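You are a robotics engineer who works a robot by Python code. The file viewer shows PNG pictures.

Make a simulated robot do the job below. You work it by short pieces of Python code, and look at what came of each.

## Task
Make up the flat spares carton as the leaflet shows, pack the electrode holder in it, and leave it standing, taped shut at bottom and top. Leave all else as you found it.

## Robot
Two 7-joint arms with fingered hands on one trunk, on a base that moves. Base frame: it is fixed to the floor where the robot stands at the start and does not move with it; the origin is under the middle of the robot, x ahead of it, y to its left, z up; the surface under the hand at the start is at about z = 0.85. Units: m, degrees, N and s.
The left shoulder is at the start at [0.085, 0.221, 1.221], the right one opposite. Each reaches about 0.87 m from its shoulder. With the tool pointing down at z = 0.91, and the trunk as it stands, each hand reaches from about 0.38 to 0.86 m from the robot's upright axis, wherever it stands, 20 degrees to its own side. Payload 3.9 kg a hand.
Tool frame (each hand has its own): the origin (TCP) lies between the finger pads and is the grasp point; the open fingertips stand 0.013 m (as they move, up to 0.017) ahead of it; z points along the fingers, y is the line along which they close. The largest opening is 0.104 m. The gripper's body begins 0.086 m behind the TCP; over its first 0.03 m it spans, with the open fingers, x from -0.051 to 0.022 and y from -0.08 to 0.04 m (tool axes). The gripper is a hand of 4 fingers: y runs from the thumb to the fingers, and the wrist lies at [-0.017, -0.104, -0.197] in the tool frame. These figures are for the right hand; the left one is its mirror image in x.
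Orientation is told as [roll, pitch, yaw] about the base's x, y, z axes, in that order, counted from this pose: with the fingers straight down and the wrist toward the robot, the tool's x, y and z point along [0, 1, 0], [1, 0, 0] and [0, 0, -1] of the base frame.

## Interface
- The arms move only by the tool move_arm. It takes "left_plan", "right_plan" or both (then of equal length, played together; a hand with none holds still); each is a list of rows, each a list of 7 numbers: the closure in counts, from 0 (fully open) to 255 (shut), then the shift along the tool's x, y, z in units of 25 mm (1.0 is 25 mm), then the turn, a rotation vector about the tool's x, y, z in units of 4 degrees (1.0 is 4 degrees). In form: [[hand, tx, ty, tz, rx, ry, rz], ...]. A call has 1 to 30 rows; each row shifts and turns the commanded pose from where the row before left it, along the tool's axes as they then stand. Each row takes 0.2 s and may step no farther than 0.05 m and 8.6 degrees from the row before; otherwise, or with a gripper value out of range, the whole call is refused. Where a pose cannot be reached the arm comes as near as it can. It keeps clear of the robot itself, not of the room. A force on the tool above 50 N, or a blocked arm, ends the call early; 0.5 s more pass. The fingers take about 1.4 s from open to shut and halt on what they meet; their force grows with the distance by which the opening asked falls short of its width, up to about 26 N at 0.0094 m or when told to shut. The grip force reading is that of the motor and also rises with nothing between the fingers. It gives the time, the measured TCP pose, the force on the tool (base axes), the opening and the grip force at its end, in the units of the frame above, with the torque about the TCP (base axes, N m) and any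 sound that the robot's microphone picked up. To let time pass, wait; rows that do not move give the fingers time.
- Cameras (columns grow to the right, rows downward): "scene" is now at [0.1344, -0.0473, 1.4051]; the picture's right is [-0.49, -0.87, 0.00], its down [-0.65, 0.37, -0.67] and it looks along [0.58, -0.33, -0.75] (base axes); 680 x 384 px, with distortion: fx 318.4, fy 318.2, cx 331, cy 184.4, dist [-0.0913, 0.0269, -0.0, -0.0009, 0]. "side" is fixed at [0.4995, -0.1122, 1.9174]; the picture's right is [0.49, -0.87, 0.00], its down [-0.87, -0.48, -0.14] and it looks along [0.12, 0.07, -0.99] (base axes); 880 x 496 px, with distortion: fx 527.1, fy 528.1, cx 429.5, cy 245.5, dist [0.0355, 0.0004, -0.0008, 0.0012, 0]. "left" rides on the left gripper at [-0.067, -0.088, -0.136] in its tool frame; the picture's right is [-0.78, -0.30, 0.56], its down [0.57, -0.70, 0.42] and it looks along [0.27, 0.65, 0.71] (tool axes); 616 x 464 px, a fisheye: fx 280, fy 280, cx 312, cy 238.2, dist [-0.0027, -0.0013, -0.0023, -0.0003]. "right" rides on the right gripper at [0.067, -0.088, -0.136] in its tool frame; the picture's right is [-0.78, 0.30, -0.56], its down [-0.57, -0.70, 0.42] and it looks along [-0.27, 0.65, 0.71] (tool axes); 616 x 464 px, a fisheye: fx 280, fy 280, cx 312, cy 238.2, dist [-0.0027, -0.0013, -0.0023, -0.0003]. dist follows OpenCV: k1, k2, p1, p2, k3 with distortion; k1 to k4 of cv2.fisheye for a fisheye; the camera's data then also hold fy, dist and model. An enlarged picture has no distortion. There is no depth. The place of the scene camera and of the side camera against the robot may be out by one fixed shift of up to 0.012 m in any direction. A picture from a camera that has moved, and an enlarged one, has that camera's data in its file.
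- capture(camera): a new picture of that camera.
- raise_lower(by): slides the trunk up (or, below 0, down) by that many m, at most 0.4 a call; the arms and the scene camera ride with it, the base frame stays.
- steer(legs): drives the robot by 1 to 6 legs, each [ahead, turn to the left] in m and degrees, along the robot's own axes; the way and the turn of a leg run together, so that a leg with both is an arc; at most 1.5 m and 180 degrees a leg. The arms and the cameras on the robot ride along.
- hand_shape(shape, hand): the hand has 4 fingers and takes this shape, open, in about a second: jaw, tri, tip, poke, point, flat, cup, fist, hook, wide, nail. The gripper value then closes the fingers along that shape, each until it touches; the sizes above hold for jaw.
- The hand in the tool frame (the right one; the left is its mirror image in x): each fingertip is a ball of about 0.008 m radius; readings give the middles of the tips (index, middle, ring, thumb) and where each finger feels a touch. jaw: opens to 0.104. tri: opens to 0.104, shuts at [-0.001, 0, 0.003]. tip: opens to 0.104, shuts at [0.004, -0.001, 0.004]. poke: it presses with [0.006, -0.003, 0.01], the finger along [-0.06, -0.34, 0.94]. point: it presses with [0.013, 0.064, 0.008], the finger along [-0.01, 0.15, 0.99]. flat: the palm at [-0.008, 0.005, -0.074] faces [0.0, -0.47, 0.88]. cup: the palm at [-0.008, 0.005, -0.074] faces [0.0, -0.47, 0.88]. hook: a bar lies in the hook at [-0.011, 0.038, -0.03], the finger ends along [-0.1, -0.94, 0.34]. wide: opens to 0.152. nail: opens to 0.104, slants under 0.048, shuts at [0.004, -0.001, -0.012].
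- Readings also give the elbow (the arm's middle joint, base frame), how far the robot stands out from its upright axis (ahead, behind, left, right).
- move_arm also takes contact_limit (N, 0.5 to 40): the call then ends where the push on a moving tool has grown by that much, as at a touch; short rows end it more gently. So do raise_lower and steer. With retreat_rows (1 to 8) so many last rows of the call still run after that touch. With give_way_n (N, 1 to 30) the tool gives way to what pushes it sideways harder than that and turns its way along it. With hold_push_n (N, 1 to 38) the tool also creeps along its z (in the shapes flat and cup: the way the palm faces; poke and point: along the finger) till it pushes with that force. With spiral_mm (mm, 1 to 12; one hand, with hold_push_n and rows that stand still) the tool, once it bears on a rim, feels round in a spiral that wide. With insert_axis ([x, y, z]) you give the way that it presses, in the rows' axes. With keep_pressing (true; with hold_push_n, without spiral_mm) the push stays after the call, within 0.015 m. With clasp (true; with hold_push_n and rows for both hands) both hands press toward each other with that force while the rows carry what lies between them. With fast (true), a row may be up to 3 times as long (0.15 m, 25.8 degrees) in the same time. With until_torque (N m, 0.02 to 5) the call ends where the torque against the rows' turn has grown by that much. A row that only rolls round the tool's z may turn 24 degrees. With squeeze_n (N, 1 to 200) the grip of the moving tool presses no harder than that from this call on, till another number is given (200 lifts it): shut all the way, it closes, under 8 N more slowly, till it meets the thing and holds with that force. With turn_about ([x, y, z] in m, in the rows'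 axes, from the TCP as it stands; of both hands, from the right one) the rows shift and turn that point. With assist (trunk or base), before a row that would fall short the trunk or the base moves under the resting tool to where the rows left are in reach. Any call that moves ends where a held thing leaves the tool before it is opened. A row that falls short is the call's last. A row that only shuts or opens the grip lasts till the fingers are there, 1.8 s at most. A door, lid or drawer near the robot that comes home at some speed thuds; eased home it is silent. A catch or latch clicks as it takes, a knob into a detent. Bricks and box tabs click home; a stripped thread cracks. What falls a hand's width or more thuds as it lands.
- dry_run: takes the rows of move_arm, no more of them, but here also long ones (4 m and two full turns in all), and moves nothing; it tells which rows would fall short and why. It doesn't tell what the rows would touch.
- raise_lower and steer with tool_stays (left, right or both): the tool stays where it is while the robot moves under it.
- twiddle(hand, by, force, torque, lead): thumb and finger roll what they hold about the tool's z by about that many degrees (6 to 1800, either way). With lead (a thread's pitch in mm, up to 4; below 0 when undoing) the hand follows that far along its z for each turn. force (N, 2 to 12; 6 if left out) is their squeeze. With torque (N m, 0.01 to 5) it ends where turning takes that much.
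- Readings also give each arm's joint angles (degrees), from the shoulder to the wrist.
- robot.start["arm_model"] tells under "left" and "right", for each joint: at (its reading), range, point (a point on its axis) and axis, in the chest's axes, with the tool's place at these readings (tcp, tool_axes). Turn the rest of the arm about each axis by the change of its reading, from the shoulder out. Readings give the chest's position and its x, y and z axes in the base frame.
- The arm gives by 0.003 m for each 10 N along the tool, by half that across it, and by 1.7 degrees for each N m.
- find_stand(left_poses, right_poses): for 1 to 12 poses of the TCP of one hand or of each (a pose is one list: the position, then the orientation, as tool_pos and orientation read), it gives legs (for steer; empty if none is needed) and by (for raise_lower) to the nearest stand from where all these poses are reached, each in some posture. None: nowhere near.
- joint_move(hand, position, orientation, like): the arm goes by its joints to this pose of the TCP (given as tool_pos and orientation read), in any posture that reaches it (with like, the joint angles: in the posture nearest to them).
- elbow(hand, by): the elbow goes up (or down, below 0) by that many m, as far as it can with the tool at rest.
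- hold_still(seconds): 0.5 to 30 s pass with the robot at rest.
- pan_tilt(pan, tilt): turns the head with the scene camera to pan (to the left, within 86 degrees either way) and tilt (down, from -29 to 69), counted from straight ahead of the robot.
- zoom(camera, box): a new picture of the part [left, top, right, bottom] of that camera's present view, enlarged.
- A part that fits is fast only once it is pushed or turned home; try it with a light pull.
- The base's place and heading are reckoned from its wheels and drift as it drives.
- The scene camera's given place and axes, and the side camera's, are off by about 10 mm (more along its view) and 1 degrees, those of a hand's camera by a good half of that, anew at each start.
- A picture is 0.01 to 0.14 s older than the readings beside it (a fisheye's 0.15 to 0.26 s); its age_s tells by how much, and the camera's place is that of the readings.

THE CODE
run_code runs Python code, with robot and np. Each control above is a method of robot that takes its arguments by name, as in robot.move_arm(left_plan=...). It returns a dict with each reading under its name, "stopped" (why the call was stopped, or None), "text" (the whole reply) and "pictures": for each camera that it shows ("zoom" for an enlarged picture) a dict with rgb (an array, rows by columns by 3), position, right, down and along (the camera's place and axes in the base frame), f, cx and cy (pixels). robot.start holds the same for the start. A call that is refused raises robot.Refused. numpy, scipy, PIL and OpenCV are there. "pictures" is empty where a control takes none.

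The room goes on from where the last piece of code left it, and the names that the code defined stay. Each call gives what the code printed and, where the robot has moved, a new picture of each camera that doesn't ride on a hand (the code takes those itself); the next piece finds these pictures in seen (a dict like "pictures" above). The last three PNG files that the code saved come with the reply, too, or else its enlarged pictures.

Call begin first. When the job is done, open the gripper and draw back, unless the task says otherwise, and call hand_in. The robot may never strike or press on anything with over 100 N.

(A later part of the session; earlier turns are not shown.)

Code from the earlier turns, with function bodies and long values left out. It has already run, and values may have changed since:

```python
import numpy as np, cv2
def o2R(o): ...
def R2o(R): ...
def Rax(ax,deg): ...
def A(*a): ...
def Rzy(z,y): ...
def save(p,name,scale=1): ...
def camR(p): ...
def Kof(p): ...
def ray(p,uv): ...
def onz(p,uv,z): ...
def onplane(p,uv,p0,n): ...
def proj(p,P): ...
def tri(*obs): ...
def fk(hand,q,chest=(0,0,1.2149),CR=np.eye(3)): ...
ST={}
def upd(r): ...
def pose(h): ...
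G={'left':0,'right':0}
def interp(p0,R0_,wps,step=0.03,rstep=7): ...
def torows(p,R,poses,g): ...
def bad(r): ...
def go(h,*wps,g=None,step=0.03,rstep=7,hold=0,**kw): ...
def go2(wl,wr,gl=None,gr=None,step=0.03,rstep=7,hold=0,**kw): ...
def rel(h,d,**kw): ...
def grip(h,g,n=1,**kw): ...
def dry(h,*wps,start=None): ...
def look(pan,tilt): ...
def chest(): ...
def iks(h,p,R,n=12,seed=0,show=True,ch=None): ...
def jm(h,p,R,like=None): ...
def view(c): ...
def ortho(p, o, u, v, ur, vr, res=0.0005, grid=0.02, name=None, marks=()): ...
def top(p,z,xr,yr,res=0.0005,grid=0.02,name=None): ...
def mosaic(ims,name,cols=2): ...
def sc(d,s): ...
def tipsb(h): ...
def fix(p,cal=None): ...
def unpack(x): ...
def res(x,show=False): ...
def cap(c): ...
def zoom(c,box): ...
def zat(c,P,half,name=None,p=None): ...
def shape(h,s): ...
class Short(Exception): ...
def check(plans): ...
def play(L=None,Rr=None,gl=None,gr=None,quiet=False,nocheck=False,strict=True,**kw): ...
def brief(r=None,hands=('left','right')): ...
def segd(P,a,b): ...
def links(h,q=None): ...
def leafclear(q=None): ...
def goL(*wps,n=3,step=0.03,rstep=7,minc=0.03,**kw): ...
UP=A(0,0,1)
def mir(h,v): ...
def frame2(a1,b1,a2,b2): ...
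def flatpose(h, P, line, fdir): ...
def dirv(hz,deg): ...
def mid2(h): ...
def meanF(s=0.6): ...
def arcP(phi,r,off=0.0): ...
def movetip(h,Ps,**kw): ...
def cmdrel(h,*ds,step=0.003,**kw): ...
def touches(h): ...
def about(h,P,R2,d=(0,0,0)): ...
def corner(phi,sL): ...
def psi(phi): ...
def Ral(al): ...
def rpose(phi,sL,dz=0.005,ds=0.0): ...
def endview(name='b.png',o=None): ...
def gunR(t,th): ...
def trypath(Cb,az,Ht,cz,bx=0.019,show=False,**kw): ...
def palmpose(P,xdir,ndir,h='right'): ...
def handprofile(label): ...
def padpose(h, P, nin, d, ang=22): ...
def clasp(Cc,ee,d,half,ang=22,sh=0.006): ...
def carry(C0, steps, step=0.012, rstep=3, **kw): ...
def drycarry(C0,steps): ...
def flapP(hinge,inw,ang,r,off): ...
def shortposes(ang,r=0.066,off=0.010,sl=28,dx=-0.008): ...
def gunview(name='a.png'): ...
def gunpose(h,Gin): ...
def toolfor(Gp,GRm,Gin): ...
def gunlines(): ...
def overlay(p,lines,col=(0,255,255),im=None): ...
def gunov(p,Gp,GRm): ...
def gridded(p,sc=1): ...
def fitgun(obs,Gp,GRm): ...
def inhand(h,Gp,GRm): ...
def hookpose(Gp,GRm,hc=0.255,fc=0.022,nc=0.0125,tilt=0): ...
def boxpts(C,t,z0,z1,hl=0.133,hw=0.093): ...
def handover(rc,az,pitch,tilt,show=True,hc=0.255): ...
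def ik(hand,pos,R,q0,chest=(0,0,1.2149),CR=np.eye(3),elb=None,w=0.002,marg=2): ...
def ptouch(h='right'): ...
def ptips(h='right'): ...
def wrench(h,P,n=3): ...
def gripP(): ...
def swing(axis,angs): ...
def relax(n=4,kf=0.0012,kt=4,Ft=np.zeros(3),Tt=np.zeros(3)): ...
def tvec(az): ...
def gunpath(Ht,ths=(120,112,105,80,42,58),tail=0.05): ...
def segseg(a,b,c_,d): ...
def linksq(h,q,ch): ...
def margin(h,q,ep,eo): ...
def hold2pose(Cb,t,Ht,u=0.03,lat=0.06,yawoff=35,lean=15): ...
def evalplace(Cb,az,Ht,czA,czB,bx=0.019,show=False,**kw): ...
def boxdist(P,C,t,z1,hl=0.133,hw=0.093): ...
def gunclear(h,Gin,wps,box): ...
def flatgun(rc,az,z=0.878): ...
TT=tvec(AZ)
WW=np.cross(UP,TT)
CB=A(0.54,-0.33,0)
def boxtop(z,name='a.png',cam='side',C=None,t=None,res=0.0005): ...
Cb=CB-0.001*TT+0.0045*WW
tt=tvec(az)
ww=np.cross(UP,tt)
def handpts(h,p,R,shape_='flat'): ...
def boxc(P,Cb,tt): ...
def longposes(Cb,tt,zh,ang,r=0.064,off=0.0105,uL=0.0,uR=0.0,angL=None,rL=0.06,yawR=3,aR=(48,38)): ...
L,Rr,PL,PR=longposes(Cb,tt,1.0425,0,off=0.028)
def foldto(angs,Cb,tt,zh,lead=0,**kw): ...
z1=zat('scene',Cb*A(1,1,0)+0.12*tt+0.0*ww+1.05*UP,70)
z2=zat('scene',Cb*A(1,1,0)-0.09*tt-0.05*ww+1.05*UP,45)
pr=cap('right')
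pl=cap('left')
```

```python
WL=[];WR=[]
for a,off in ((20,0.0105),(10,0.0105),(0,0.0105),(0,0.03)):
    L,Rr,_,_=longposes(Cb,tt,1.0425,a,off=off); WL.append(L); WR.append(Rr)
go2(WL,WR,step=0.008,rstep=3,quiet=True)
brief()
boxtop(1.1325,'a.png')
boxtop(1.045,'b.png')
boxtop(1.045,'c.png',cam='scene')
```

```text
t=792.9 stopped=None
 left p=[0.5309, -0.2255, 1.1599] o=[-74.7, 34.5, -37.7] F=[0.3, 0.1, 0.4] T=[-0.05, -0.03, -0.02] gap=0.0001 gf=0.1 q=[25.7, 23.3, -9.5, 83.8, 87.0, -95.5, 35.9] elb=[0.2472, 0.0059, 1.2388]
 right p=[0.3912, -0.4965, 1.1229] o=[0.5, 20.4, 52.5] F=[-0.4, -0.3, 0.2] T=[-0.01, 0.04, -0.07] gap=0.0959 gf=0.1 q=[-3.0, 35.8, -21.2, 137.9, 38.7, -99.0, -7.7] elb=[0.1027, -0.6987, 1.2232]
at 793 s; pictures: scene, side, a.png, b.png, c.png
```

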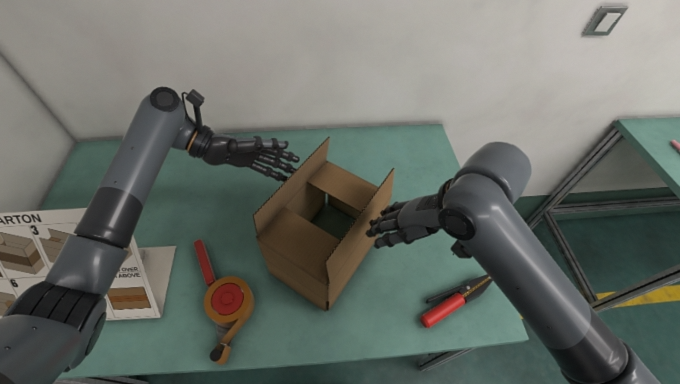

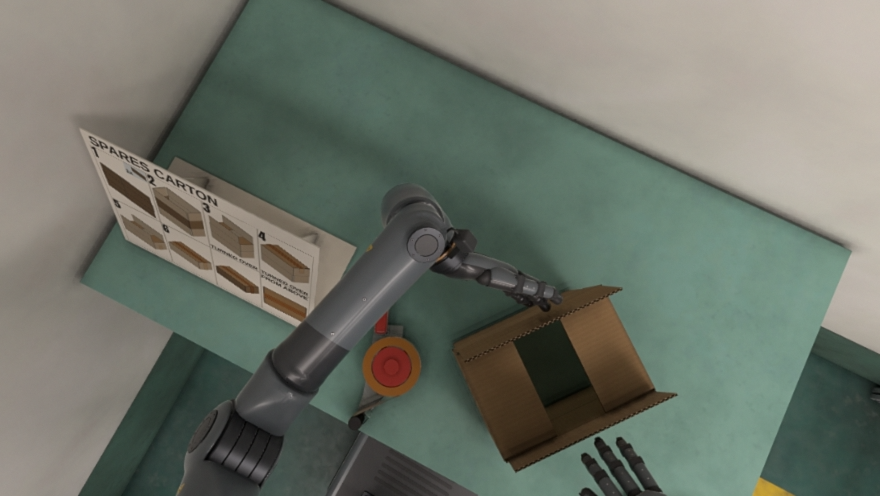

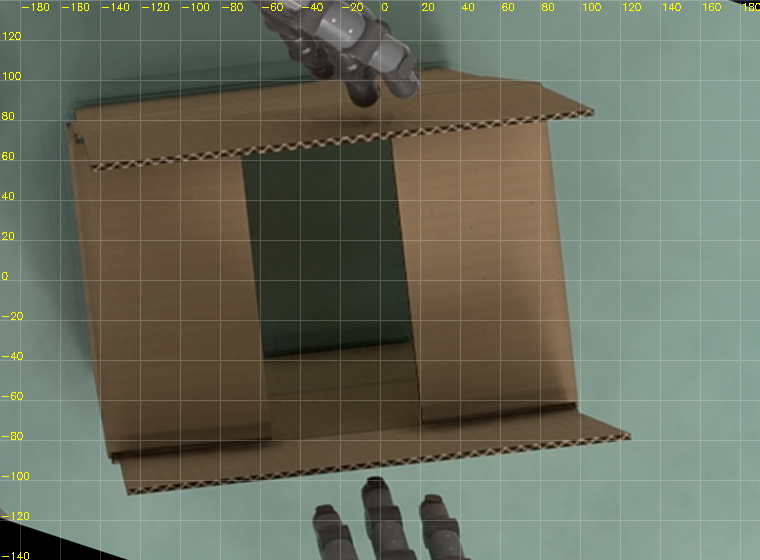

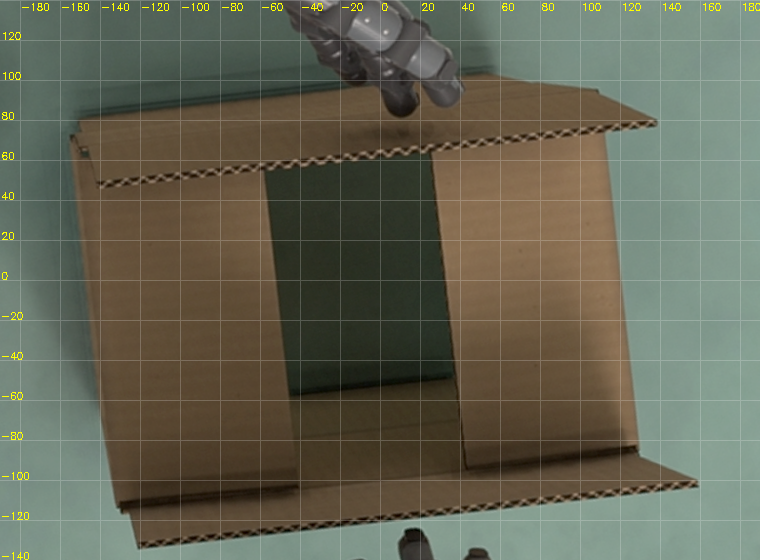

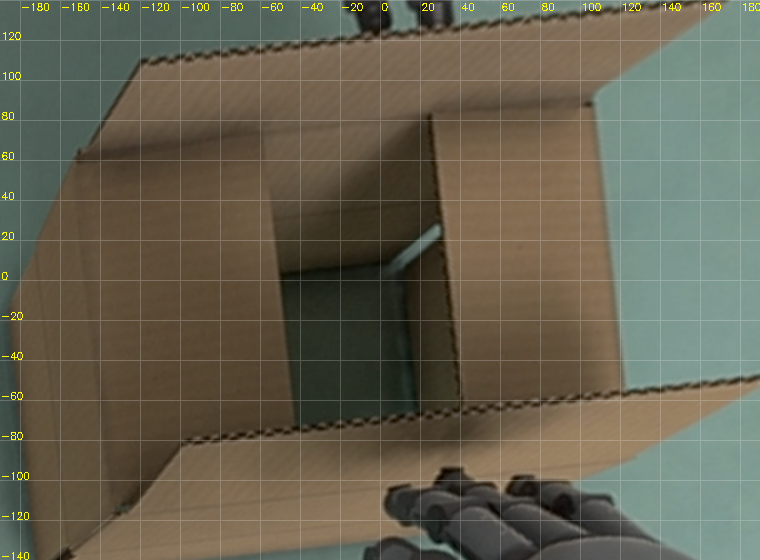

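```python
Cb=CB+0.010*TT+0.010*WW; az=144.2; tt=tvec(az); ww=np.cross(UP,tt)
def shortp(Cb,tt,zh,ang,r=0.07,off=0.0105,aL=68,aR=74,yL=0,yR=-25,wL=0.0,wR=0.0):
    ww=np.cross(UP,tt)
    hA=Cb*A(1,1,0)+0.131*tt+zh*UP+wL*ww; hB=Cb*A(1,1,0)-0.131*tt+zh*UP+wR*ww
    PL=flapP(hA,-tt,ang,r,off); PR=flapP(hB,tt,ang,r,off)
    return padpose('left',PL,-UP,Rax(UP,yL)@(-tt),aL),padpose('right',PR,-UP,Rax(UP,yR)@tt,aR)
for yR,aR in ((-25,74),(-40,70),(0,74)):
  for ang in (80,132):
    L,Rr=shortp(Cb,tt,1.039,ang,yR=yR,aR=aR,aL=62)
    print(yR,aR,ang,'L o',R2o(L[1]),L[0],'R',R2o(Rr[1]),Rr[0])
    print(' Ltips',boxc(handpts('left',*L),Cb,tt).round(3).tolist())
    print(' Rtips',boxc(handpts('right',*Rr),Cb,tt).round(3).tolist())
    print(' Lcam',boxc(L[0]+L[1]@A(-0.067,-0.088,-0.136),Cb,tt).round(3),' Rcam',boxc(Rr[0]+Rr[1]@A(0.067,-0.088,-0.136),Cb,tt).round(3),'Lw',boxc(L[0]+L[1]@A(0.017,-0.104,-0.197),Cb,tt).round(3),'Rw',boxc(Rr[0]+Rr[1]@A(-0.017,-0.104,-0.197),Cb,tt).round(3))
    o=iks('left',*L,n=6,show=False); print('  L',[ (np.round(x[1]).tolist(),round(x[0])) for x in o[:2]])
    o=iks('right',*Rr,n=6,show=False); print('  R',[ (np.round(x[1]).tolist(),round(x[0])) for x in o[:2]])
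```

```text
-25 74 80 L o [ -0.      33.8937 -35.8   ] [ 0.3889 -0.2458  1.1045] R [  0.      45.8937 119.2   ] [ 0.6098 -0.4485  1.1237]
 Ltips [[0.069, 0.028, 1.071], [0.064, -0.0, 1.061], [0.067, -0.028, 1.071], [0.088, 0.053, 1.113]]
 Rtips [[-0.055, 0.026, 1.072], [-0.064, 0.0, 1.061], [-0.077, -0.025, 1.071], [-0.053, 0.054, 1.117]]
 Lcam [[0.158 0.078 1.266]]  Rcam [[-0.076  0.092  1.282]] Lw [[ 0.137 -0.006  1.326]] Rw [[-0.081  0.002  1.336]]
  L [([53.0, 51.0, -76.0, 127.0, 59.0, -82.0, 51.0], 17), ([61.0, 53.0, -83.0, 128.0, 62.0, -77.0, 54.0], 16)]
  R [([77.0, 42.0, -90.0, 91.0, 78.0, -75.0, -51.0], 40), ([77.0, 42.0, -90.0, 91.0, 78.0, -75.0, -51.0], 40)]
-25 74 132 L o [ -0.      33.8937 -35.8   ] [ 0.3824 -0.2411  1.043 ] R [  0.      45.8937 119.2   ] [ 0.6163 -0.4532  1.0622]
 Ltips [[0.077, 0.028, 1.01], [0.072, -0.0, 1.0], [0.075, -0.028, 1.009], [0.096, 0.053, 1.052]]
 Rtips [[-0.063, 0.026, 1.011], [-0.072, 0.0, 1.0], [-0.085, -0.025, 1.01], [-0.061, 0.054, 1.055]]
 Lcam [[0.166 0.078 1.205]]  Rcam [[-0.084  0.092  1.22 ]] Lw [[ 0.145 -0.006  1.265]] Rw [[-0.09   0.002  1.274]]
  L [([29.0, 40.0, -64.0, 120.0, 41.0, -90.0, 39.0], 24), ([38.0, 45.0, -71.0, 121.0, 46.0, -84.0, 44.0], 23)]
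  R [([68.0, 37.0, -87.0, 83.0, 71.0, -73.0, -54.0], 42), ([68.0, 37.0, -87.0, 83.0, 71.0, -73.0, -54.0], 42)]
-40 70 80 L o [ -0.      33.8937 -35.8   ] [ 0.3889 -0.2458  1.1045] R [ -0.      41.8937 104.2   ] [ 0.5889 -0.458   1.1176]
 Ltips [[0.069, 0.028, 1.071], [0.064, -0.0, 1.061], [0.067, -0.028, 1.071], [0.088, 0.053, 1.113]]
 Rtips [[-0.049, 0.024, 1.072], [-0.064, 0.0, 1.061], [-0.083, -0.02, 1.071], [-0.042, 0.051, 1.116]]
 Lcam [[0.158 0.078 1.266]]  Rcam [[-0.063  0.101  1.278]] Lw [[ 0.137 -0.006  1.326]] Rw [[-0.095  0.019  1.334]]
  L [([53.0, 51.0, -76.0, 127.0, 59.0, -82.0, 51.0], 17), ([61.0, 53.0, -83.0, 128.0, 62.0, -77.0, 54.0], 16)]
  R [([75.0, 45.0, -88.0, 93.0, 81.0, -74.0, -39.0], 41), ([75.0, 45.0, -88.0, 93.0, 81.0, -74.0, -39.0], 41)]
-40 70 132 L o [ -0.      33.8937 -35.8   ] [ 0.3824 -0.2411  1.043 ] R [ -0.      41.8937 104.2   ] [ 0.5954 -0.4628  1.0561]
 Ltips [[0.077, 0.028, 1.01], [0.072, -0.0, 1.0], [0.075, -0.028, 1.009], [0.096, 0.053, 1.052]]
 Rtips [[-0.057, 0.024, 1.01], [-0.072, 0.0, 1.0], [-0.092, -0.02, 1.01], [-0.05, 0.051, 1.054]]
 Lcam [[0.166 0.078 1.205]]  Rcam [[-0.071  0.101  1.216]] Lw [[ 0.145 -0.006  1.265]] Rw [[-0.103  0.019  1.272]]
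  L [([29.0, 40.0, -64.0, 120.0, 41.0, -90.0, 39.0], 24), ([38.0, 45.0, -71.0, 121.0, 46.0, -84.0, 44.0], 23)]
  R [([67.0, 39.0, -85.0, 84.0, 74.0, -72.0, -42.0], 43), ([67.0, 39.0, -85.0, 84.0, 74.0, -72.0, -42.0], 43)]
0 74 80 L o [ -0.      33.8937 -35.8   ] [ 0.3889 -0.2458  1.1045] R [  0.      45.8937 144.2   ] [ 0.6407 -0.4274  1.1237]
 Ltips [[0.069, 0.028, 1.071], [0.064, -0.0, 1.061], [0.067, -0.028, 1.071], [0.088, 0.053, 1.113]]
 Rtips [[-0.067, 0.028, 1.072], [-0.064, 0.0, 1.061], [-0.065, -0.028, 1.071], [-0.076, 0.054, 1.117]]
 Lcam [[0.158 0.078 1.266]]  Rcam [[-0.113  0.078  1.282]] Lw [[ 0.137 -0.006  1.326]] Rw [[-0.081 -0.006  1.336]]
  L [([53.0, 51.0, -76.0, 127.0, 59.0, -82.0, 51.0], 17), ([61.0, 53.0, -83.0, 128.0, 62.0, -77.0, 54.0], 16)]
  R [([76.0, 40.0, -88.0, 89.0, 75.0, -73.0, -76.0], 42), ([76.0, 40.0, -88.0, 89.0, 75.0, -73.0, -76.0], 42)]
0 74 132 L o [ -0.      33.8937 -35.8   ] [ 0.3824 -0.2411  1.043 ] R [  0.      45.8937 144.2   ] [ 0.6473 -0.4321  1.0622]
 Ltips [[0.077, 0.028, 1.01], [0.072, -0.0, 1.0], [0.075, -0.028, 1.009], [0.096, 0.053, 1.052]]
 Rtips [[-0.075, 0.028, 1.011], [-0.072, 0.0, 1.0], [-0.073, -0.028, 1.01], [-0.084, 0.054, 1.055]]
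 Lcam [[0.166 0.078 1.205]]  Rcam [[-0.121  0.078  1.22 ]] Lw [[ 0.145 -0.006  1.265]] Rw [[-0.089 -0.006  1.274]]
  L [([29.0, 40.0, -64.0, 120.0, 41.0, -90.0, 39.0], 24), ([38.0, 45.0, -71.0, 121.0, 46.0, -84.0, 44.0], 23)]
  R [([67.0, 35.0, -85.0, 81.0, 68.0, -71.0, -80.0], 44), ([67.0, 35.0, -85.0, 81.0, 68.0, -71.0, -80.0], 44)]
at 793 s; pictures: none, as the robot has not moved
```

```python
kw=dict(yR=-15,aR=68,aL=60,wL=-0.01,wR=-0.01)
L,Rr=shortp(Cb,tt,1.039,85,**kw)
try:
    pl,Rl=pose('left')
    goL((pl+0.085*UP-0.01*ww,Rl),(L[0]+0.13*UP+0.02*tt,L[1]))
    pr,Rq=pose('right')
    mid=padpose('right',Cb+0.07*ww-0.05*tt+1.175*UP,-UP,Rax(UP,25)@(-ww),50)
    go('right',(pr+0.055*UP,Rq),mid,(Rr[0]+0.11*UP,Rr[1]),quiet=True)
except Short as e: print('short',e)
brief()
print(boxc(tipsb('left'),Cb,tt).round(3),boxc(tipsb('right'),Cb,tt).round(3))
```

```text
t=798.2 stopped=None
 left p=[0.3769, -0.2262, 1.2258] o=[-0.2, 32.0, -36.1] F=[0.1, 0.5, 0.1] T=[0.02, 0.01, 0.02] gap=0.0001 gf=0.0 q=[43.0, 51.6, -47.7, 139.9, 68.6, -103.5, 48.5] elb=[0.2851, 0.1035, 1.3507]
clear [np.float64(0.254), np.float64(0.259), np.float64(0.319), np.float64(0.422)]
t=801.6 stopped=None
 left p=[0.377, -0.2267, 1.2259] o=[-0.4, 32.1, -36.2] F=[-0.1, 0.0, -0.6] T=[0.04, 0.01, 0.0] gap=0.0001 gf=0.1 q=[43.1, 51.5, -47.4, 139.9, 69.1, -103.7, 48.6] elb=[0.287, 0.0978, 1.3515]
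 right p=[0.6305, -0.4384, 1.2209] o=[0.2, 39.7, 129.3] F=[-0.2, 0.0, -0.1] T=[0.0, 0.01, -0.01] gap=0.0959 gf=0.1 q=[60.6, 34.9, -50.6, 89.8, 65.9, -102.5, -71.5] elb=[0.3616, -0.6318, 1.3766]
[[ 0.089  0.021  1.196]
 [ 0.082 -0.007  1.185]
 [ 0.092 -0.035  1.193]
 [ 0.11   0.044  1.235]] [[-0.058  0.019  1.18 ]
 [-0.066 -0.006  1.168]
 [-0.071 -0.034  1.177]
 [-0.067  0.047  1.222]]
at 802 s; pictures: scene, side
```

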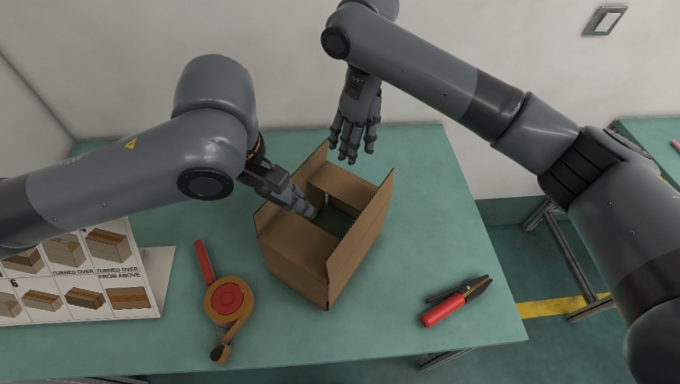

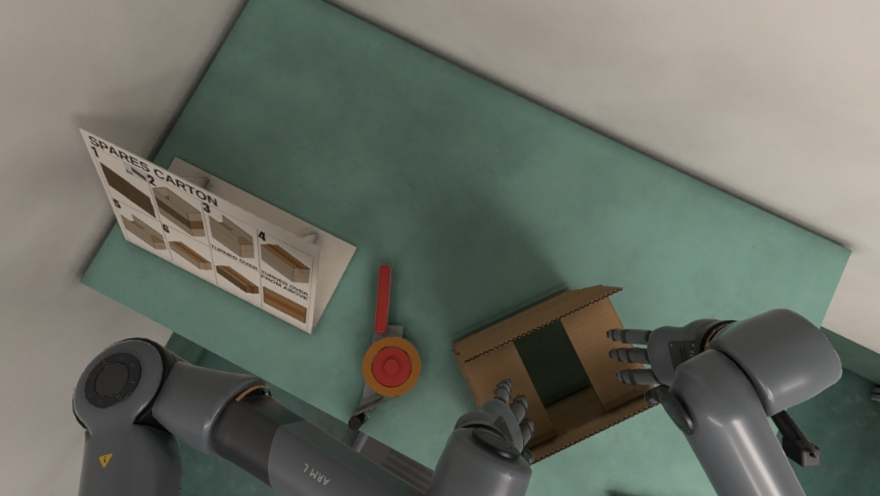

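```python
L,Rr=shortp(Cb,tt,1.039,80,**kw)
go2([L],[Rr],step=0.02,quiet=True)
go2([L],[Rr],step=0.02,quiet=True)
brief()
def F2():
    return np.round(ST['left_force'],1) if 'left_force' in ST else None
print([k for k in ST.keys()][:60])
for angs in ([90,100],[110,120],[126,131]):
    W=[shortp(Cb,tt,1.039,a,**kw) for a in angs]
    go2([w[0] for w in W],[w[1] for w in W],step=0.006,rstep=3,quiet=True)
    brief(); 
    print(boxc(tipsb('left'),Cb,tt).round(3).tolist());print(boxc(tipsb('right'),Cb,tt).round(3).tolist())
```

```text
t=804.4 stopped=None
 left p=[0.3926, -0.2373, 1.1004] o=[0.0, 31.8, -35.6] F=[0.2, 0.1, -0.9] T=[-0.04, -0.04, 0.02] gap=0.0001 gf=0.1 q=[36.7, 47.2, -62.7, 127.8, 49.9, -90.5, 43.5] elb=[0.2671, 0.0877, 1.3093]
 right p=[0.6332, -0.439, 1.1153] o=[0.1, 39.7, 129.3] F=[-0.9, 0.5, 0.1] T=[0.0, -0.01, 0.01] gap=0.0959 gf=0.1 q=[54.6, 31.2, -57.0, 82.3, 59.3, -91.3, -74.6] elb=[0.3503, -0.6196, 1.3419]
['stopped', 'text', 'time_s', 'left_tool_pos', 'left_orientation', 'left_wrist_force', 'left_torque', 'left_finger_gap', 'left_gripper_force', 'left_shape', 'left_fingertips', 'left_joint angles', 'left_elbow', 'left hand out of reach, approached as far as the arm can', 'right_tool_pos', 'right_orientation', 'right_wrist_force', 'right_torque', 'right_finger_gap', 'right_gripper_force', 'right_shape', 'right_fingertips', 'right_joint angles', 'right_elbow', 'trunk travel left (down, up)', 'robot x, y, heading', 'stands out', 'chest position', 'chest axes', 'head pan, tilt', "left joints allow a turn about the tool's z of", 'the left forearm leant on something, up to 87 N', 'stops so far', 'stopped in row 6 (left hand)', 'the left forearm leant on something, up to 35 N', 'stopped in row 1 (left hand)', 'stopped in leg 1', 'right hand out of reach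, approached as far as the arm can', "right joints allow a turn about the tool's z of", 'left_mean force', 'right_mean force', 'right_touch', 'stopped in row 6 (right hand)', 'stopped in row 4 (right hand)', 'left_touch', 'stopped in row 7 (left hand)', 'stopped in row 7 (right hand)', 'stopped in row 9 (right hand)', 'stopped in row 13 (right hand)', 'stopped in row 11 (right hand)', 'stopped in row 10 (left hand)']
t=806.1 stopped=None
 left p=[0.395, -0.2365, 1.0765] o=[0.0, 31.6, -35.9] F=[-1.2, 0.3, 1.0] T=[-0.11, -0.12, -0.01] gap=0.0001 gf=0.2 q=[35.6, 46.3, -64.7, 124.7, 47.2, -87.6, 42.0] elb=[0.2619, 0.0858, 1.3045]
 right p=[0.628, -0.4356, 1.0913] o=[-0.4, 39.9, 128.8] F=[-0.3, 0.6, 0.1] T=[0.05, 0.04, -0.02] gap=0.0959 gf=0.0 q=[52.9, 30.3, -58.5, 81.4, 57.4, -88.6, -74.3] elb=[0.3465, -0.617, 1.3304]
  | left_touch: [-, [0.011, 0.1083, -0.0128], -, -]
  | right_touch: [-, [-0.0134, 0.111, -0.0173], -, -]
[[0.068, 0.018, 1.047], [0.062, -0.011, 1.037], [0.072, -0.038, 1.044], [0.09, 0.042, 1.086]]
[[-0.055, 0.018, 1.05], [-0.055, -0.01, 1.04], [-0.068, -0.035, 1.048], [-0.063, 0.046, 1.092]]
t=808.0 stopped=None
 left p=[0.3948, -0.2363, 1.0531] o=[0.2, 31.9, -35.8] F=[0.2, -0.3, 1.7] T=[-0.13, -0.19, -0.03] gap=0.0001 gf=0.1 q=[34.5, 45.1, -66.8, 121.8, 44.7, -85.3, 41.4] elb=[0.2581, 0.0839, 1.296]
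 right p=[0.6347, -0.4397, 1.0641] o=[0.5, 39.6, 129.5] F=[-1.3, 0.7, 2.0] T=[0.16, 0.14, 0.01] gap=0.0959 gf=0.1 q=[52.8, 28.1, -59.8, 75.7, 57.2, -85.7, -76.8] elb=[0.3452, -0.6037, 1.3261]
  | left_touch: [-, [0.0107, 0.1071, -0.015], -, -]
  | right_touch: [-, [-0.0111, 0.1082, -0.0155], -, -]
[[0.069, 0.018, 1.023], [0.059, -0.011, 1.015], [0.071, -0.038, 1.02], [0.09, 0.042, 1.062]]
[[-0.062, 0.018, 1.023], [-0.063, -0.011, 1.013], [-0.075, -0.035, 1.021], [-0.071, 0.045, 1.066]]
t=809.3 stopped=None
 left p=[0.387, -0.2339, 1.0393] o=[0.0, 31.7, -35.4] F=[3.3, -0.3, 1.8] T=[-0.11, -0.22, 0.04] gap=0.0001 gf=0.0 q=[32.8, 45.6, -67.9, 121.9, 42.7, -83.7, 41.9] elb=[0.2532, 0.0831, 1.2923]
 right p=[0.6392, -0.4419, 1.056] o=[-0.2, 39.5, 129.2] F=[-1.2, 2.3, 3.0] T=[0.21, 0.2, 0.02] gap=0.0959 gf=0.1 q=[52.5, 27.7, -60.2, 74.1, 56.8, -84.0, -77.9] elb=[0.3454, -0.6051, 1.3231]
  | left_touch: [-, [0.0105, 0.1045, -0.0132], -, -]
  | right_touch: [-, [-0.0121, 0.1059, -0.0129], -, -]
[[0.076, 0.02, 1.01], [0.069, -0.009, 1.001], [0.077, -0.037, 1.007], [0.097, 0.044, 1.049]]
[[-0.067, 0.017, 1.015], [-0.07, -0.01, 1.003], [-0.08, -0.036, 1.013], [-0.076, 0.045, 1.057]]
at 809 s; pictures: scene, side
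```

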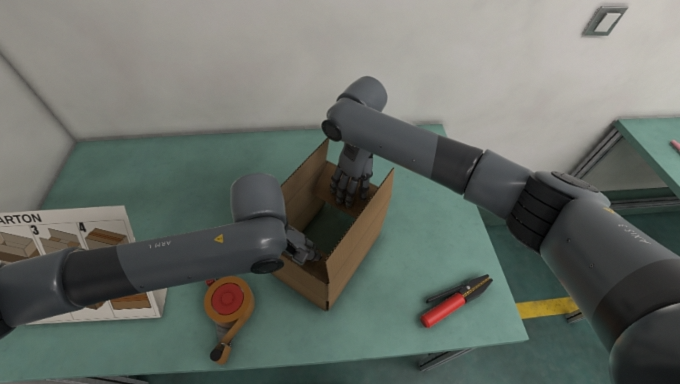

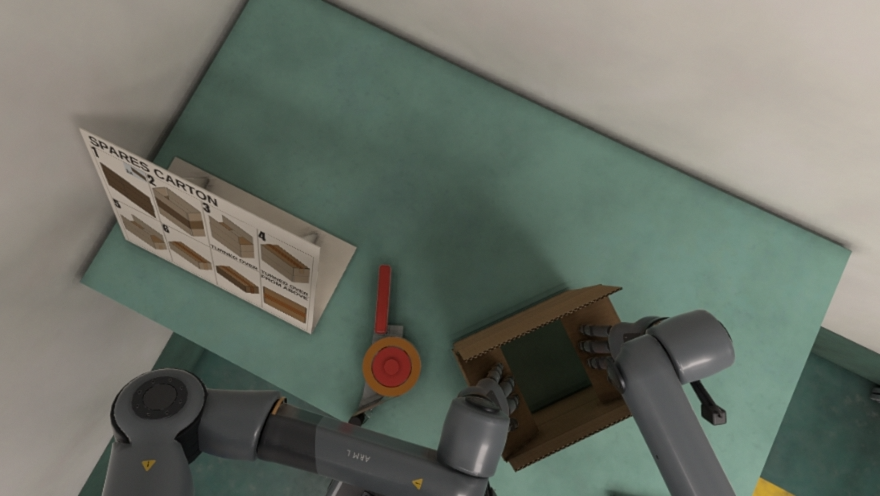

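```python
W=[shortp(Cb,tt,1.039,a,**kw) for a in (120,105,90,80)]
go2([w[0] for w in W],[w[1] for w in W],step=0.008,rstep=3,quiet=True)
L,Rr=W[-1]
go2([(L[0]+0.11*UP,L[1])],[(Rr[0]+0.11*UP,Rr[1])],step=0.025,quiet=True)
mid=padpose('right',Cb+0.07*ww-0.05*tt+1.175*UP,-UP,Rax(UP,25)@(-ww),50)
L0,R0,_,_=longposes(Cb,tt,1.0425,0,off=0.028)
try:
    go('right',mid,(R0[0]+0.06*UP,R0[1]),quiet=True)
    goL((L0[0]+0.085*UP,L0[1]))
except Short as e: print('short',e)
brief()
boxtop(1.039,'b.png',C=Cb,t=tt)
boxtop(1.039,'c.png',cam='scene',C=Cb,t=tt)
```

```text
Traceback (most recent call last):
  File "code114", line 8, in <module>
    go('right',mid,(R0[0]+0.06*UP,R0[1]),quiet=True)
    ~~^^^^^^^^^^^^^^^^^^^^^^^^^^^^^^^^^^^^^^^^^^^^^^
ValueError: setting an array element with a sequence. The requested array has an inhomogeneous shape after 2 dimensions. The detected shape was (2, 3) + inhomogeneous part.
at 813 s; pictures: scene, side
```

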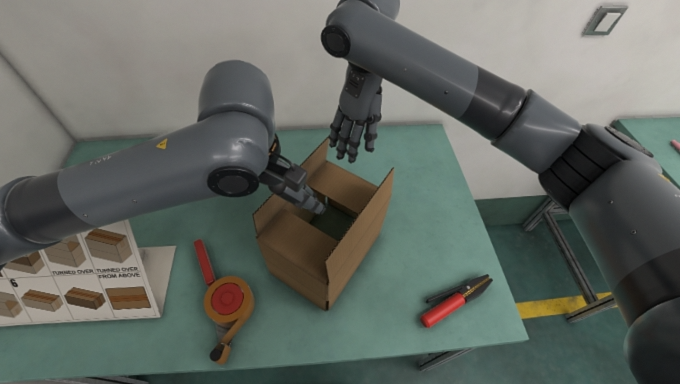

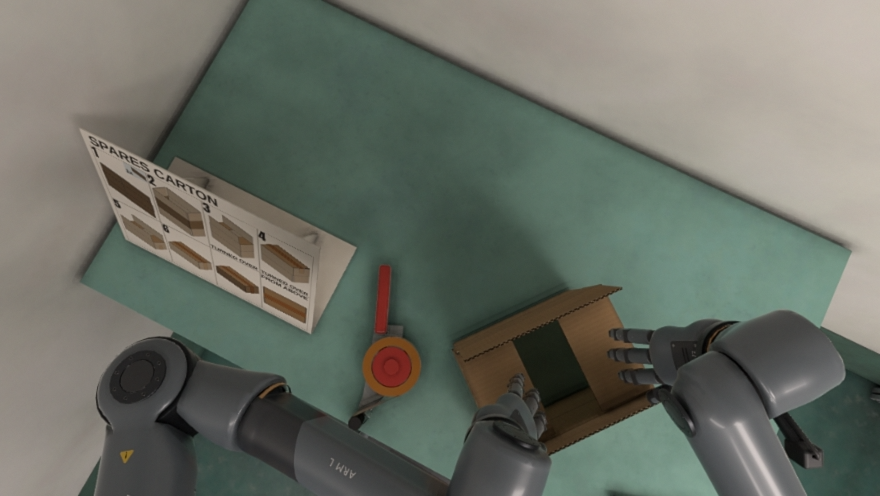

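```python
R0=np.array([[0,1,0],[1,0,0],[0,0,-1.]])
import types
used=set()
def allnames(c):
    s=set(c.co_names)
    for k in c.co_consts:
        if isinstance(k,types.CodeType): s|=allnames(k)
    return s
for n,f in list(globals().items()):
    if isinstance(f,types.FunctionType) and f.__code__.co_filename.startswith('code'):
        for g in allnames(f.__code__):
            if g in globals() and not isinstance(globals()[g],(types.FunctionType,types.ModuleType,type)): used.add(g)
print(sorted(used))
print(pose('right'),ST['right_orientation'],R2o(pose('right')[1]))
```

```text
['AM', 'BP', 'CAL', 'CB', 'CPl', 'FP', 'FT', 'G', 'GPTS', 'GUNPTS', 'GinL', 'GinR', 'KN', 'LEAF', 'Lb', 'NP', 'O', 'OBS', 'PALM', 'PIV', 'SH', 'ST', 'T', 'TIPF', 'TT', 'UP', 'Wb', 'X_', 'Y_', 'c', 'cams', 'hL', 'hR', 'names', 'robot']
(array([ 0.6322, -0.4378,  1.2228]), array([[-0.7761, -0.4782,  0.4111],
       [-0.6306,  0.5927, -0.5011],
       [-0.004 , -0.6481, -0.7615]])) [-0.3, 40.4, 128.9] [ -0.3  40.4 128.9]
at 813 s; pictures: none, as the robot has not moved
```

```python
used=set()
for n_,f_ in list(globals().items()):
    if isinstance(f_,types.FunctionType) and f_.__globals__ is globals():
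        for g_ in allnames(f_.__code__):
            if g_ in globals() and not isinstance(globals()[g_],(types.FunctionType,types.ModuleType,type)): used.add(g_)
print(sorted(used))
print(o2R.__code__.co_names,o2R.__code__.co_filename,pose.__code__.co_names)
print(o2R([0,0,0]))
```

```text
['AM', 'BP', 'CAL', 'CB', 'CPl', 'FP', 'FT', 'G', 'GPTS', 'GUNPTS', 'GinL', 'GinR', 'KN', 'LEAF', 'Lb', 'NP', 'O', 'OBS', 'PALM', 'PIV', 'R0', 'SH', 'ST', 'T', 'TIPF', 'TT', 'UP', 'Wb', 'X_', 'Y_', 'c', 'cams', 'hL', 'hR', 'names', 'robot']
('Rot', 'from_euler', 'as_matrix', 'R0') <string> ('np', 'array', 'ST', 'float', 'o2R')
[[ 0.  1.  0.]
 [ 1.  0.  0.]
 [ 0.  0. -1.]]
at 813 s; pictures: none, as the robot has not moved
```

```python
mid=padpose('right',Cb+0.07*ww-0.05*tt+1.175*UP,-UP,Rax(UP,25)@(-ww),50)
Ls,Rs,_,_=longposes(Cb,tt,1.0425,0,off=0.028)
try:
    go('right',mid,(Rs[0]+0.06*UP,Rs[1]),quiet=True)
    goL((Ls[0]+0.085*UP,Ls[1]))
except Short as e: print('short',e)
brief()
boxtop(1.039,'b.png',C=Cb,t=tt)
boxtop(1.039,'c.png',cam='scene',C=Cb,t=tt)
```

```text
t=820.7 stopped=None
 left p=[0.5126, -0.2154, 1.25] o=[-73.3, 34.4, -27.9] F=[0.2, 0.3, -0.5] T=[-0.03, 0.01, 0.03] gap=0.0001 gf=0.0 q=[22.5, 44.9, -14.9, 106.0, 102.4, -79.5, 53.7] elb=[0.2194, 0.1007, 1.2829]
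clear [np.float64(0.262), np.float64(0.159), np.float64(0.184), np.float64(0.267)]
t=820.7 stopped=None
 left p=[0.5126, -0.2154, 1.25] o=[-73.3, 34.4, -27.9] F=[0.2, 0.3, -0.5] T=[-0.03, 0.01, 0.03] gap=0.0001 gf=0.0 q=[22.5, 44.9, -14.9, 106.0, 102.4, -79.5, 53.7] elb=[0.2194, 0.1007, 1.2829]
 right p=[0.3937, -0.5106, 1.1847] o=[0.2, 19.9, 57.5] F=[-0.9, -0.3, -0.5] T=[0.01, -0.01, 0.02] gap=0.0959 gf=0.2 q=[5.8, 58.5, -17.5, 143.7, 62.6, -91.6, 0.1] elb=[0.144, -0.7733, 1.3115]
at 821 s; pictures: scene, side, b.png, c.png
```

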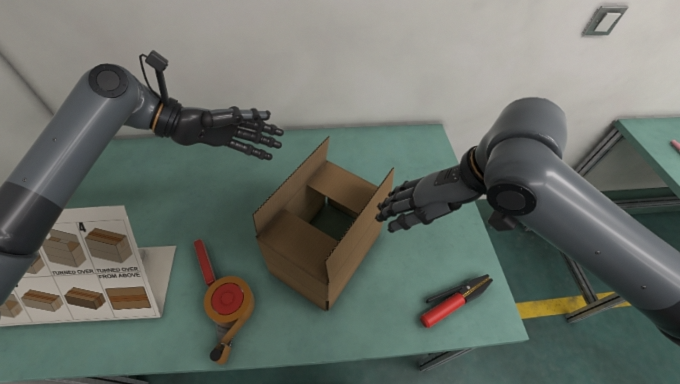

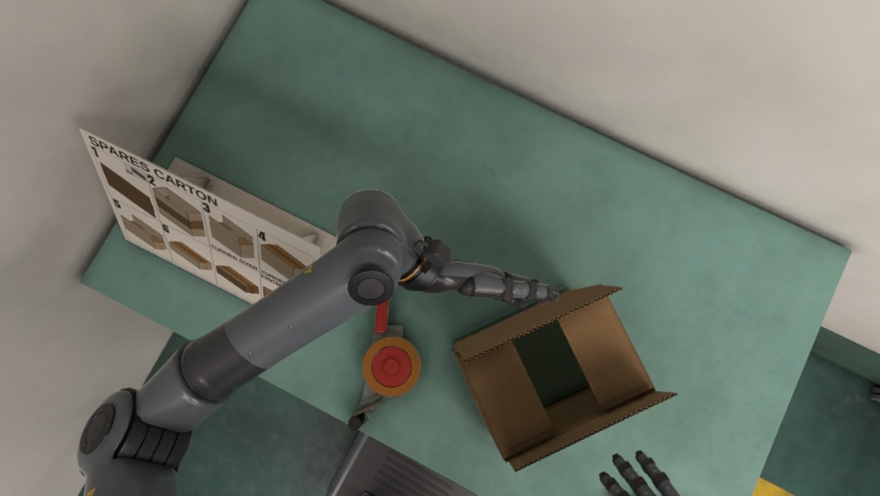

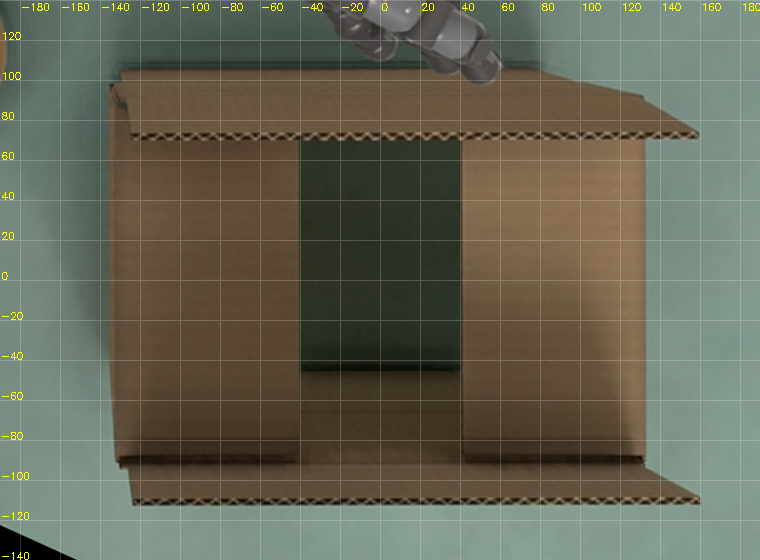

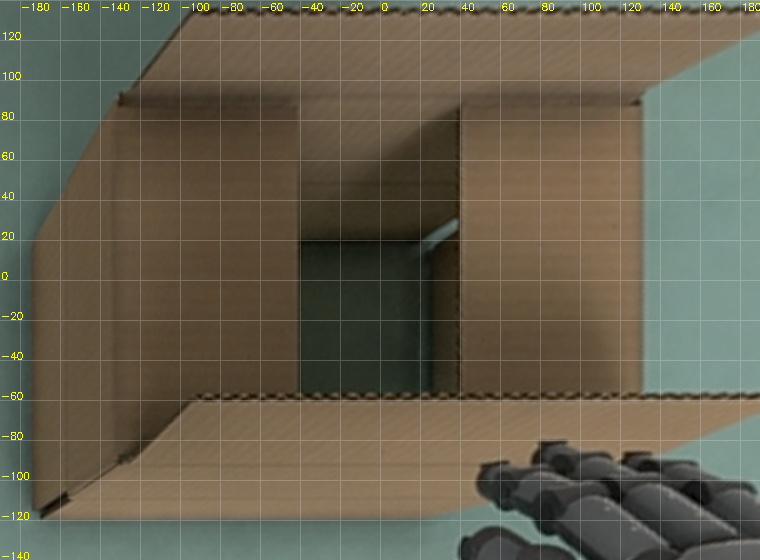

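```python
def FF(h): return np.array(ST[h+'_wrist_force'])
def foldto(angs,Cb,tt,zh,lead=0,flim=11,**kw):
    for a in angs:
        L,Rr,_,_=longposes(Cb,tt,zh,a,angL=max(a-lead,min(a,0)),**kw)
        go2([L],[Rr],step=0.008,rstep=3,quiet=True)
        ww=np.cross(UP,tt); B=np.array([tt,ww,UP])
        print(a,'FL',(B@FF('left')).round(1),'FR',(B@FF('right')).round(1),'mL',boxc(tipsb('left'),Cb,tt)[1].round(3),'mR',boxc(tipsb('right'),Cb,tt)[1].round(3))
        if max(np.linalg.norm(FF('left')),np.linalg.norm(FF('right')))>flim: print('force'); return False
    return True
go2([Ls],[Rs],step=0.02,quiet=True)
foldto([0,8,16,24,32,40],Cb,tt,1.0425)
boxtop(1.11,'a.png',C=Cb,t=tt)
```

```text
0 FL [-0.3 -0.4  0.3] FR [ 0.4 -0.8 -0.2] mL [ 0.    -0.104  1.1  ] mR [0.    0.102 1.106]
8 FL [ 0.3 -1.   0.2] FR [-0.3 -0.2 -0.3] mL [-0.002 -0.095  1.104] mR [-0.001  0.092  1.106]
16 FL [-1.2 -2.7  0.3] FR [-0.5  4.  -0.5] mL [-0.002 -0.088  1.103] mR [-0.     0.087  1.106]
24 FL [-0.3 -5.1  0.1] FR [ 0.2  5.1 -0.3] mL [-0.002 -0.08   1.102] mR [0.001 0.076 1.103]
32 FL [ 1.1 -5.6  1.4] FR [0.5 6.7 0.4] mL [-0.002 -0.071  1.101] mR [0.002 0.064 1.106]
40 FL [-1.2 -6.   1.8] FR [-0.1  7.1  1.9] mL [-0.003 -0.062  1.097] mR [-0.001  0.055  1.104]
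at 829 s; pictures: scene, side, a.png
```

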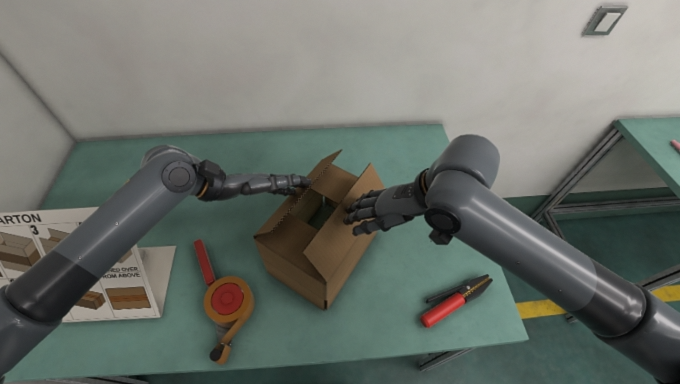

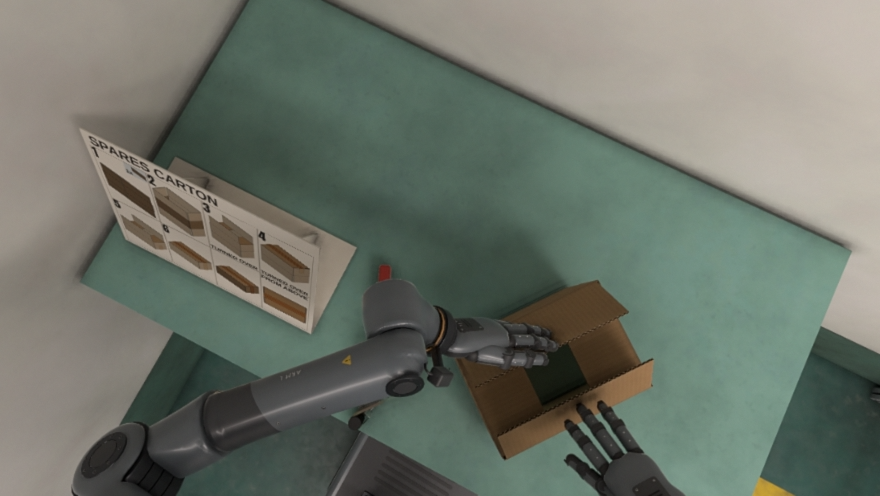

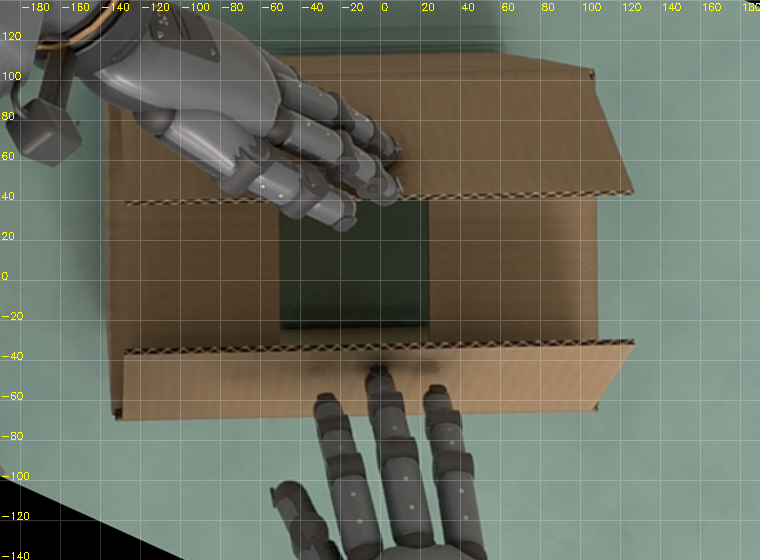

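```python
foldto([50,60,70,80,88],Cb,tt,1.0425,lead=4,r=0.066)
boxtop(1.048,'a.png',C=Cb,t=tt)
pr_=cap('right'); pl_=cap('left')
mosaic([pr_['rgb'],pl_['rgb']],'c.png')
```

```text
50 FL [-1.6 -6.8  3.1] FR [0.1 5.6 2.3] mL [ 0.    -0.055  1.093] mR [0.    0.044 1.095]
60 FL [-0.3 -5.7  2.7] FR [-1.2  4.9  3.5] mL [-0.001 -0.046  1.084] mR [0.002 0.035 1.088]
70 FL [-0.3 -4.2  3.9] FR [-1.3  3.5  4. ] mL [-0.001 -0.04   1.079] mR [-0.001  0.028  1.08 ]
80 FL [-0.7 -3.   5. ] FR [-1.2  1.7  4.7] mL [-0.001 -0.034  1.067] mR [0.002 0.026 1.065]
88 FL [ 0.1 -2.2  5.6] FR [-0.1  0.9  5.6] mL [-0.001 -0.03   1.061] mR [0.001 0.025 1.055]
at 834 s; pictures: scene, side, a.png, c.png
```

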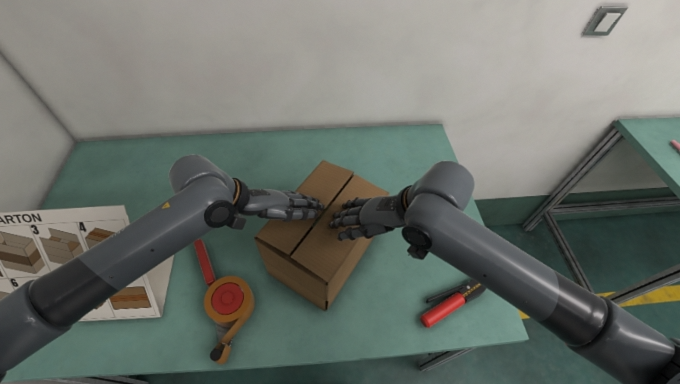

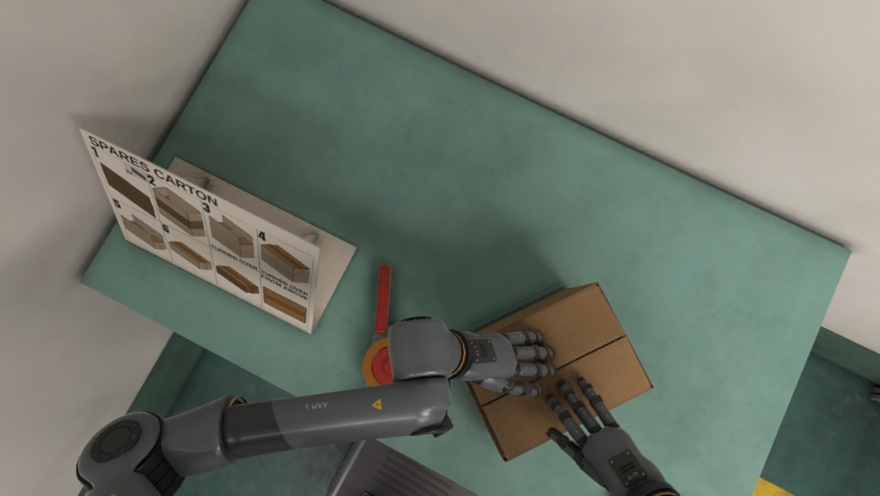

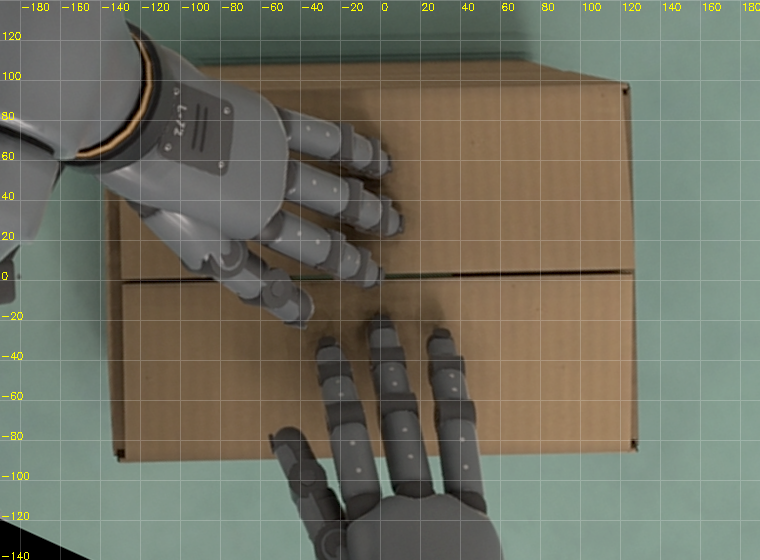

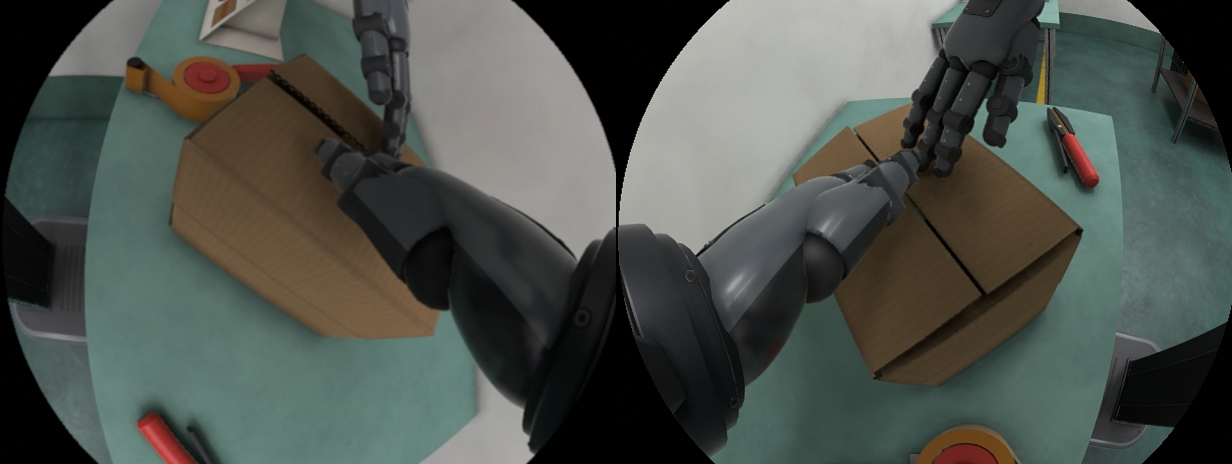

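```python
for k in range(4):
    pl,Rl=pose('left'); pr,Rq=pose('right')
    dl=0.004 if k<2 else 0.002
    go2([(pl-dl*UP,Rl)],[(pr-0.002*UP,Rq)],quiet=True)
    print('FL',FF('left'),'FR',FF('right'),boxc(tipsb('left'),Cb,tt)[1:3].round(4).tolist(),boxc(tipsb('right'),Cb,tt)[1].round(4))
boxtop(1.044,'a.png',C=Cb,t=tt)
pr_=cap('right'); pl_=cap('left')
mosaic([pr_['rgb'],pl_['rgb']],'c.png')
```

```text
FL [1.6 1.6 7. ] FR [ 0.4 -0.5  4.1] [[0.0003, -0.0283, 1.0578], [0.0038, -0.0579, 1.0531]] [0.0017 0.0235 1.0602]
FL [-0.7  1.6  4.1] FR [-0.7 -1.2  4.7] [[0.0005, -0.0289, 1.052], [0.0029, -0.0595, 1.0507]] [0.0024 0.0212 1.0541]
FL [-0.1  0.9  4.8] FR [ 0.3 -0.2  4.1] [[0.0021, -0.0287, 1.0502], [0.0037, -0.0588, 1.0491]] [0.0004 0.0222 1.0515]
FL [-2.2  2.9  9.8] FR [ 2.5 -0.1  4.6] [[0.0003, -0.0287, 1.0513], [0.0021, -0.0588, 1.0475]] [0.0006 0.0228 1.0503]
at 837 s; pictures: scene, side, a.png, c.png
```

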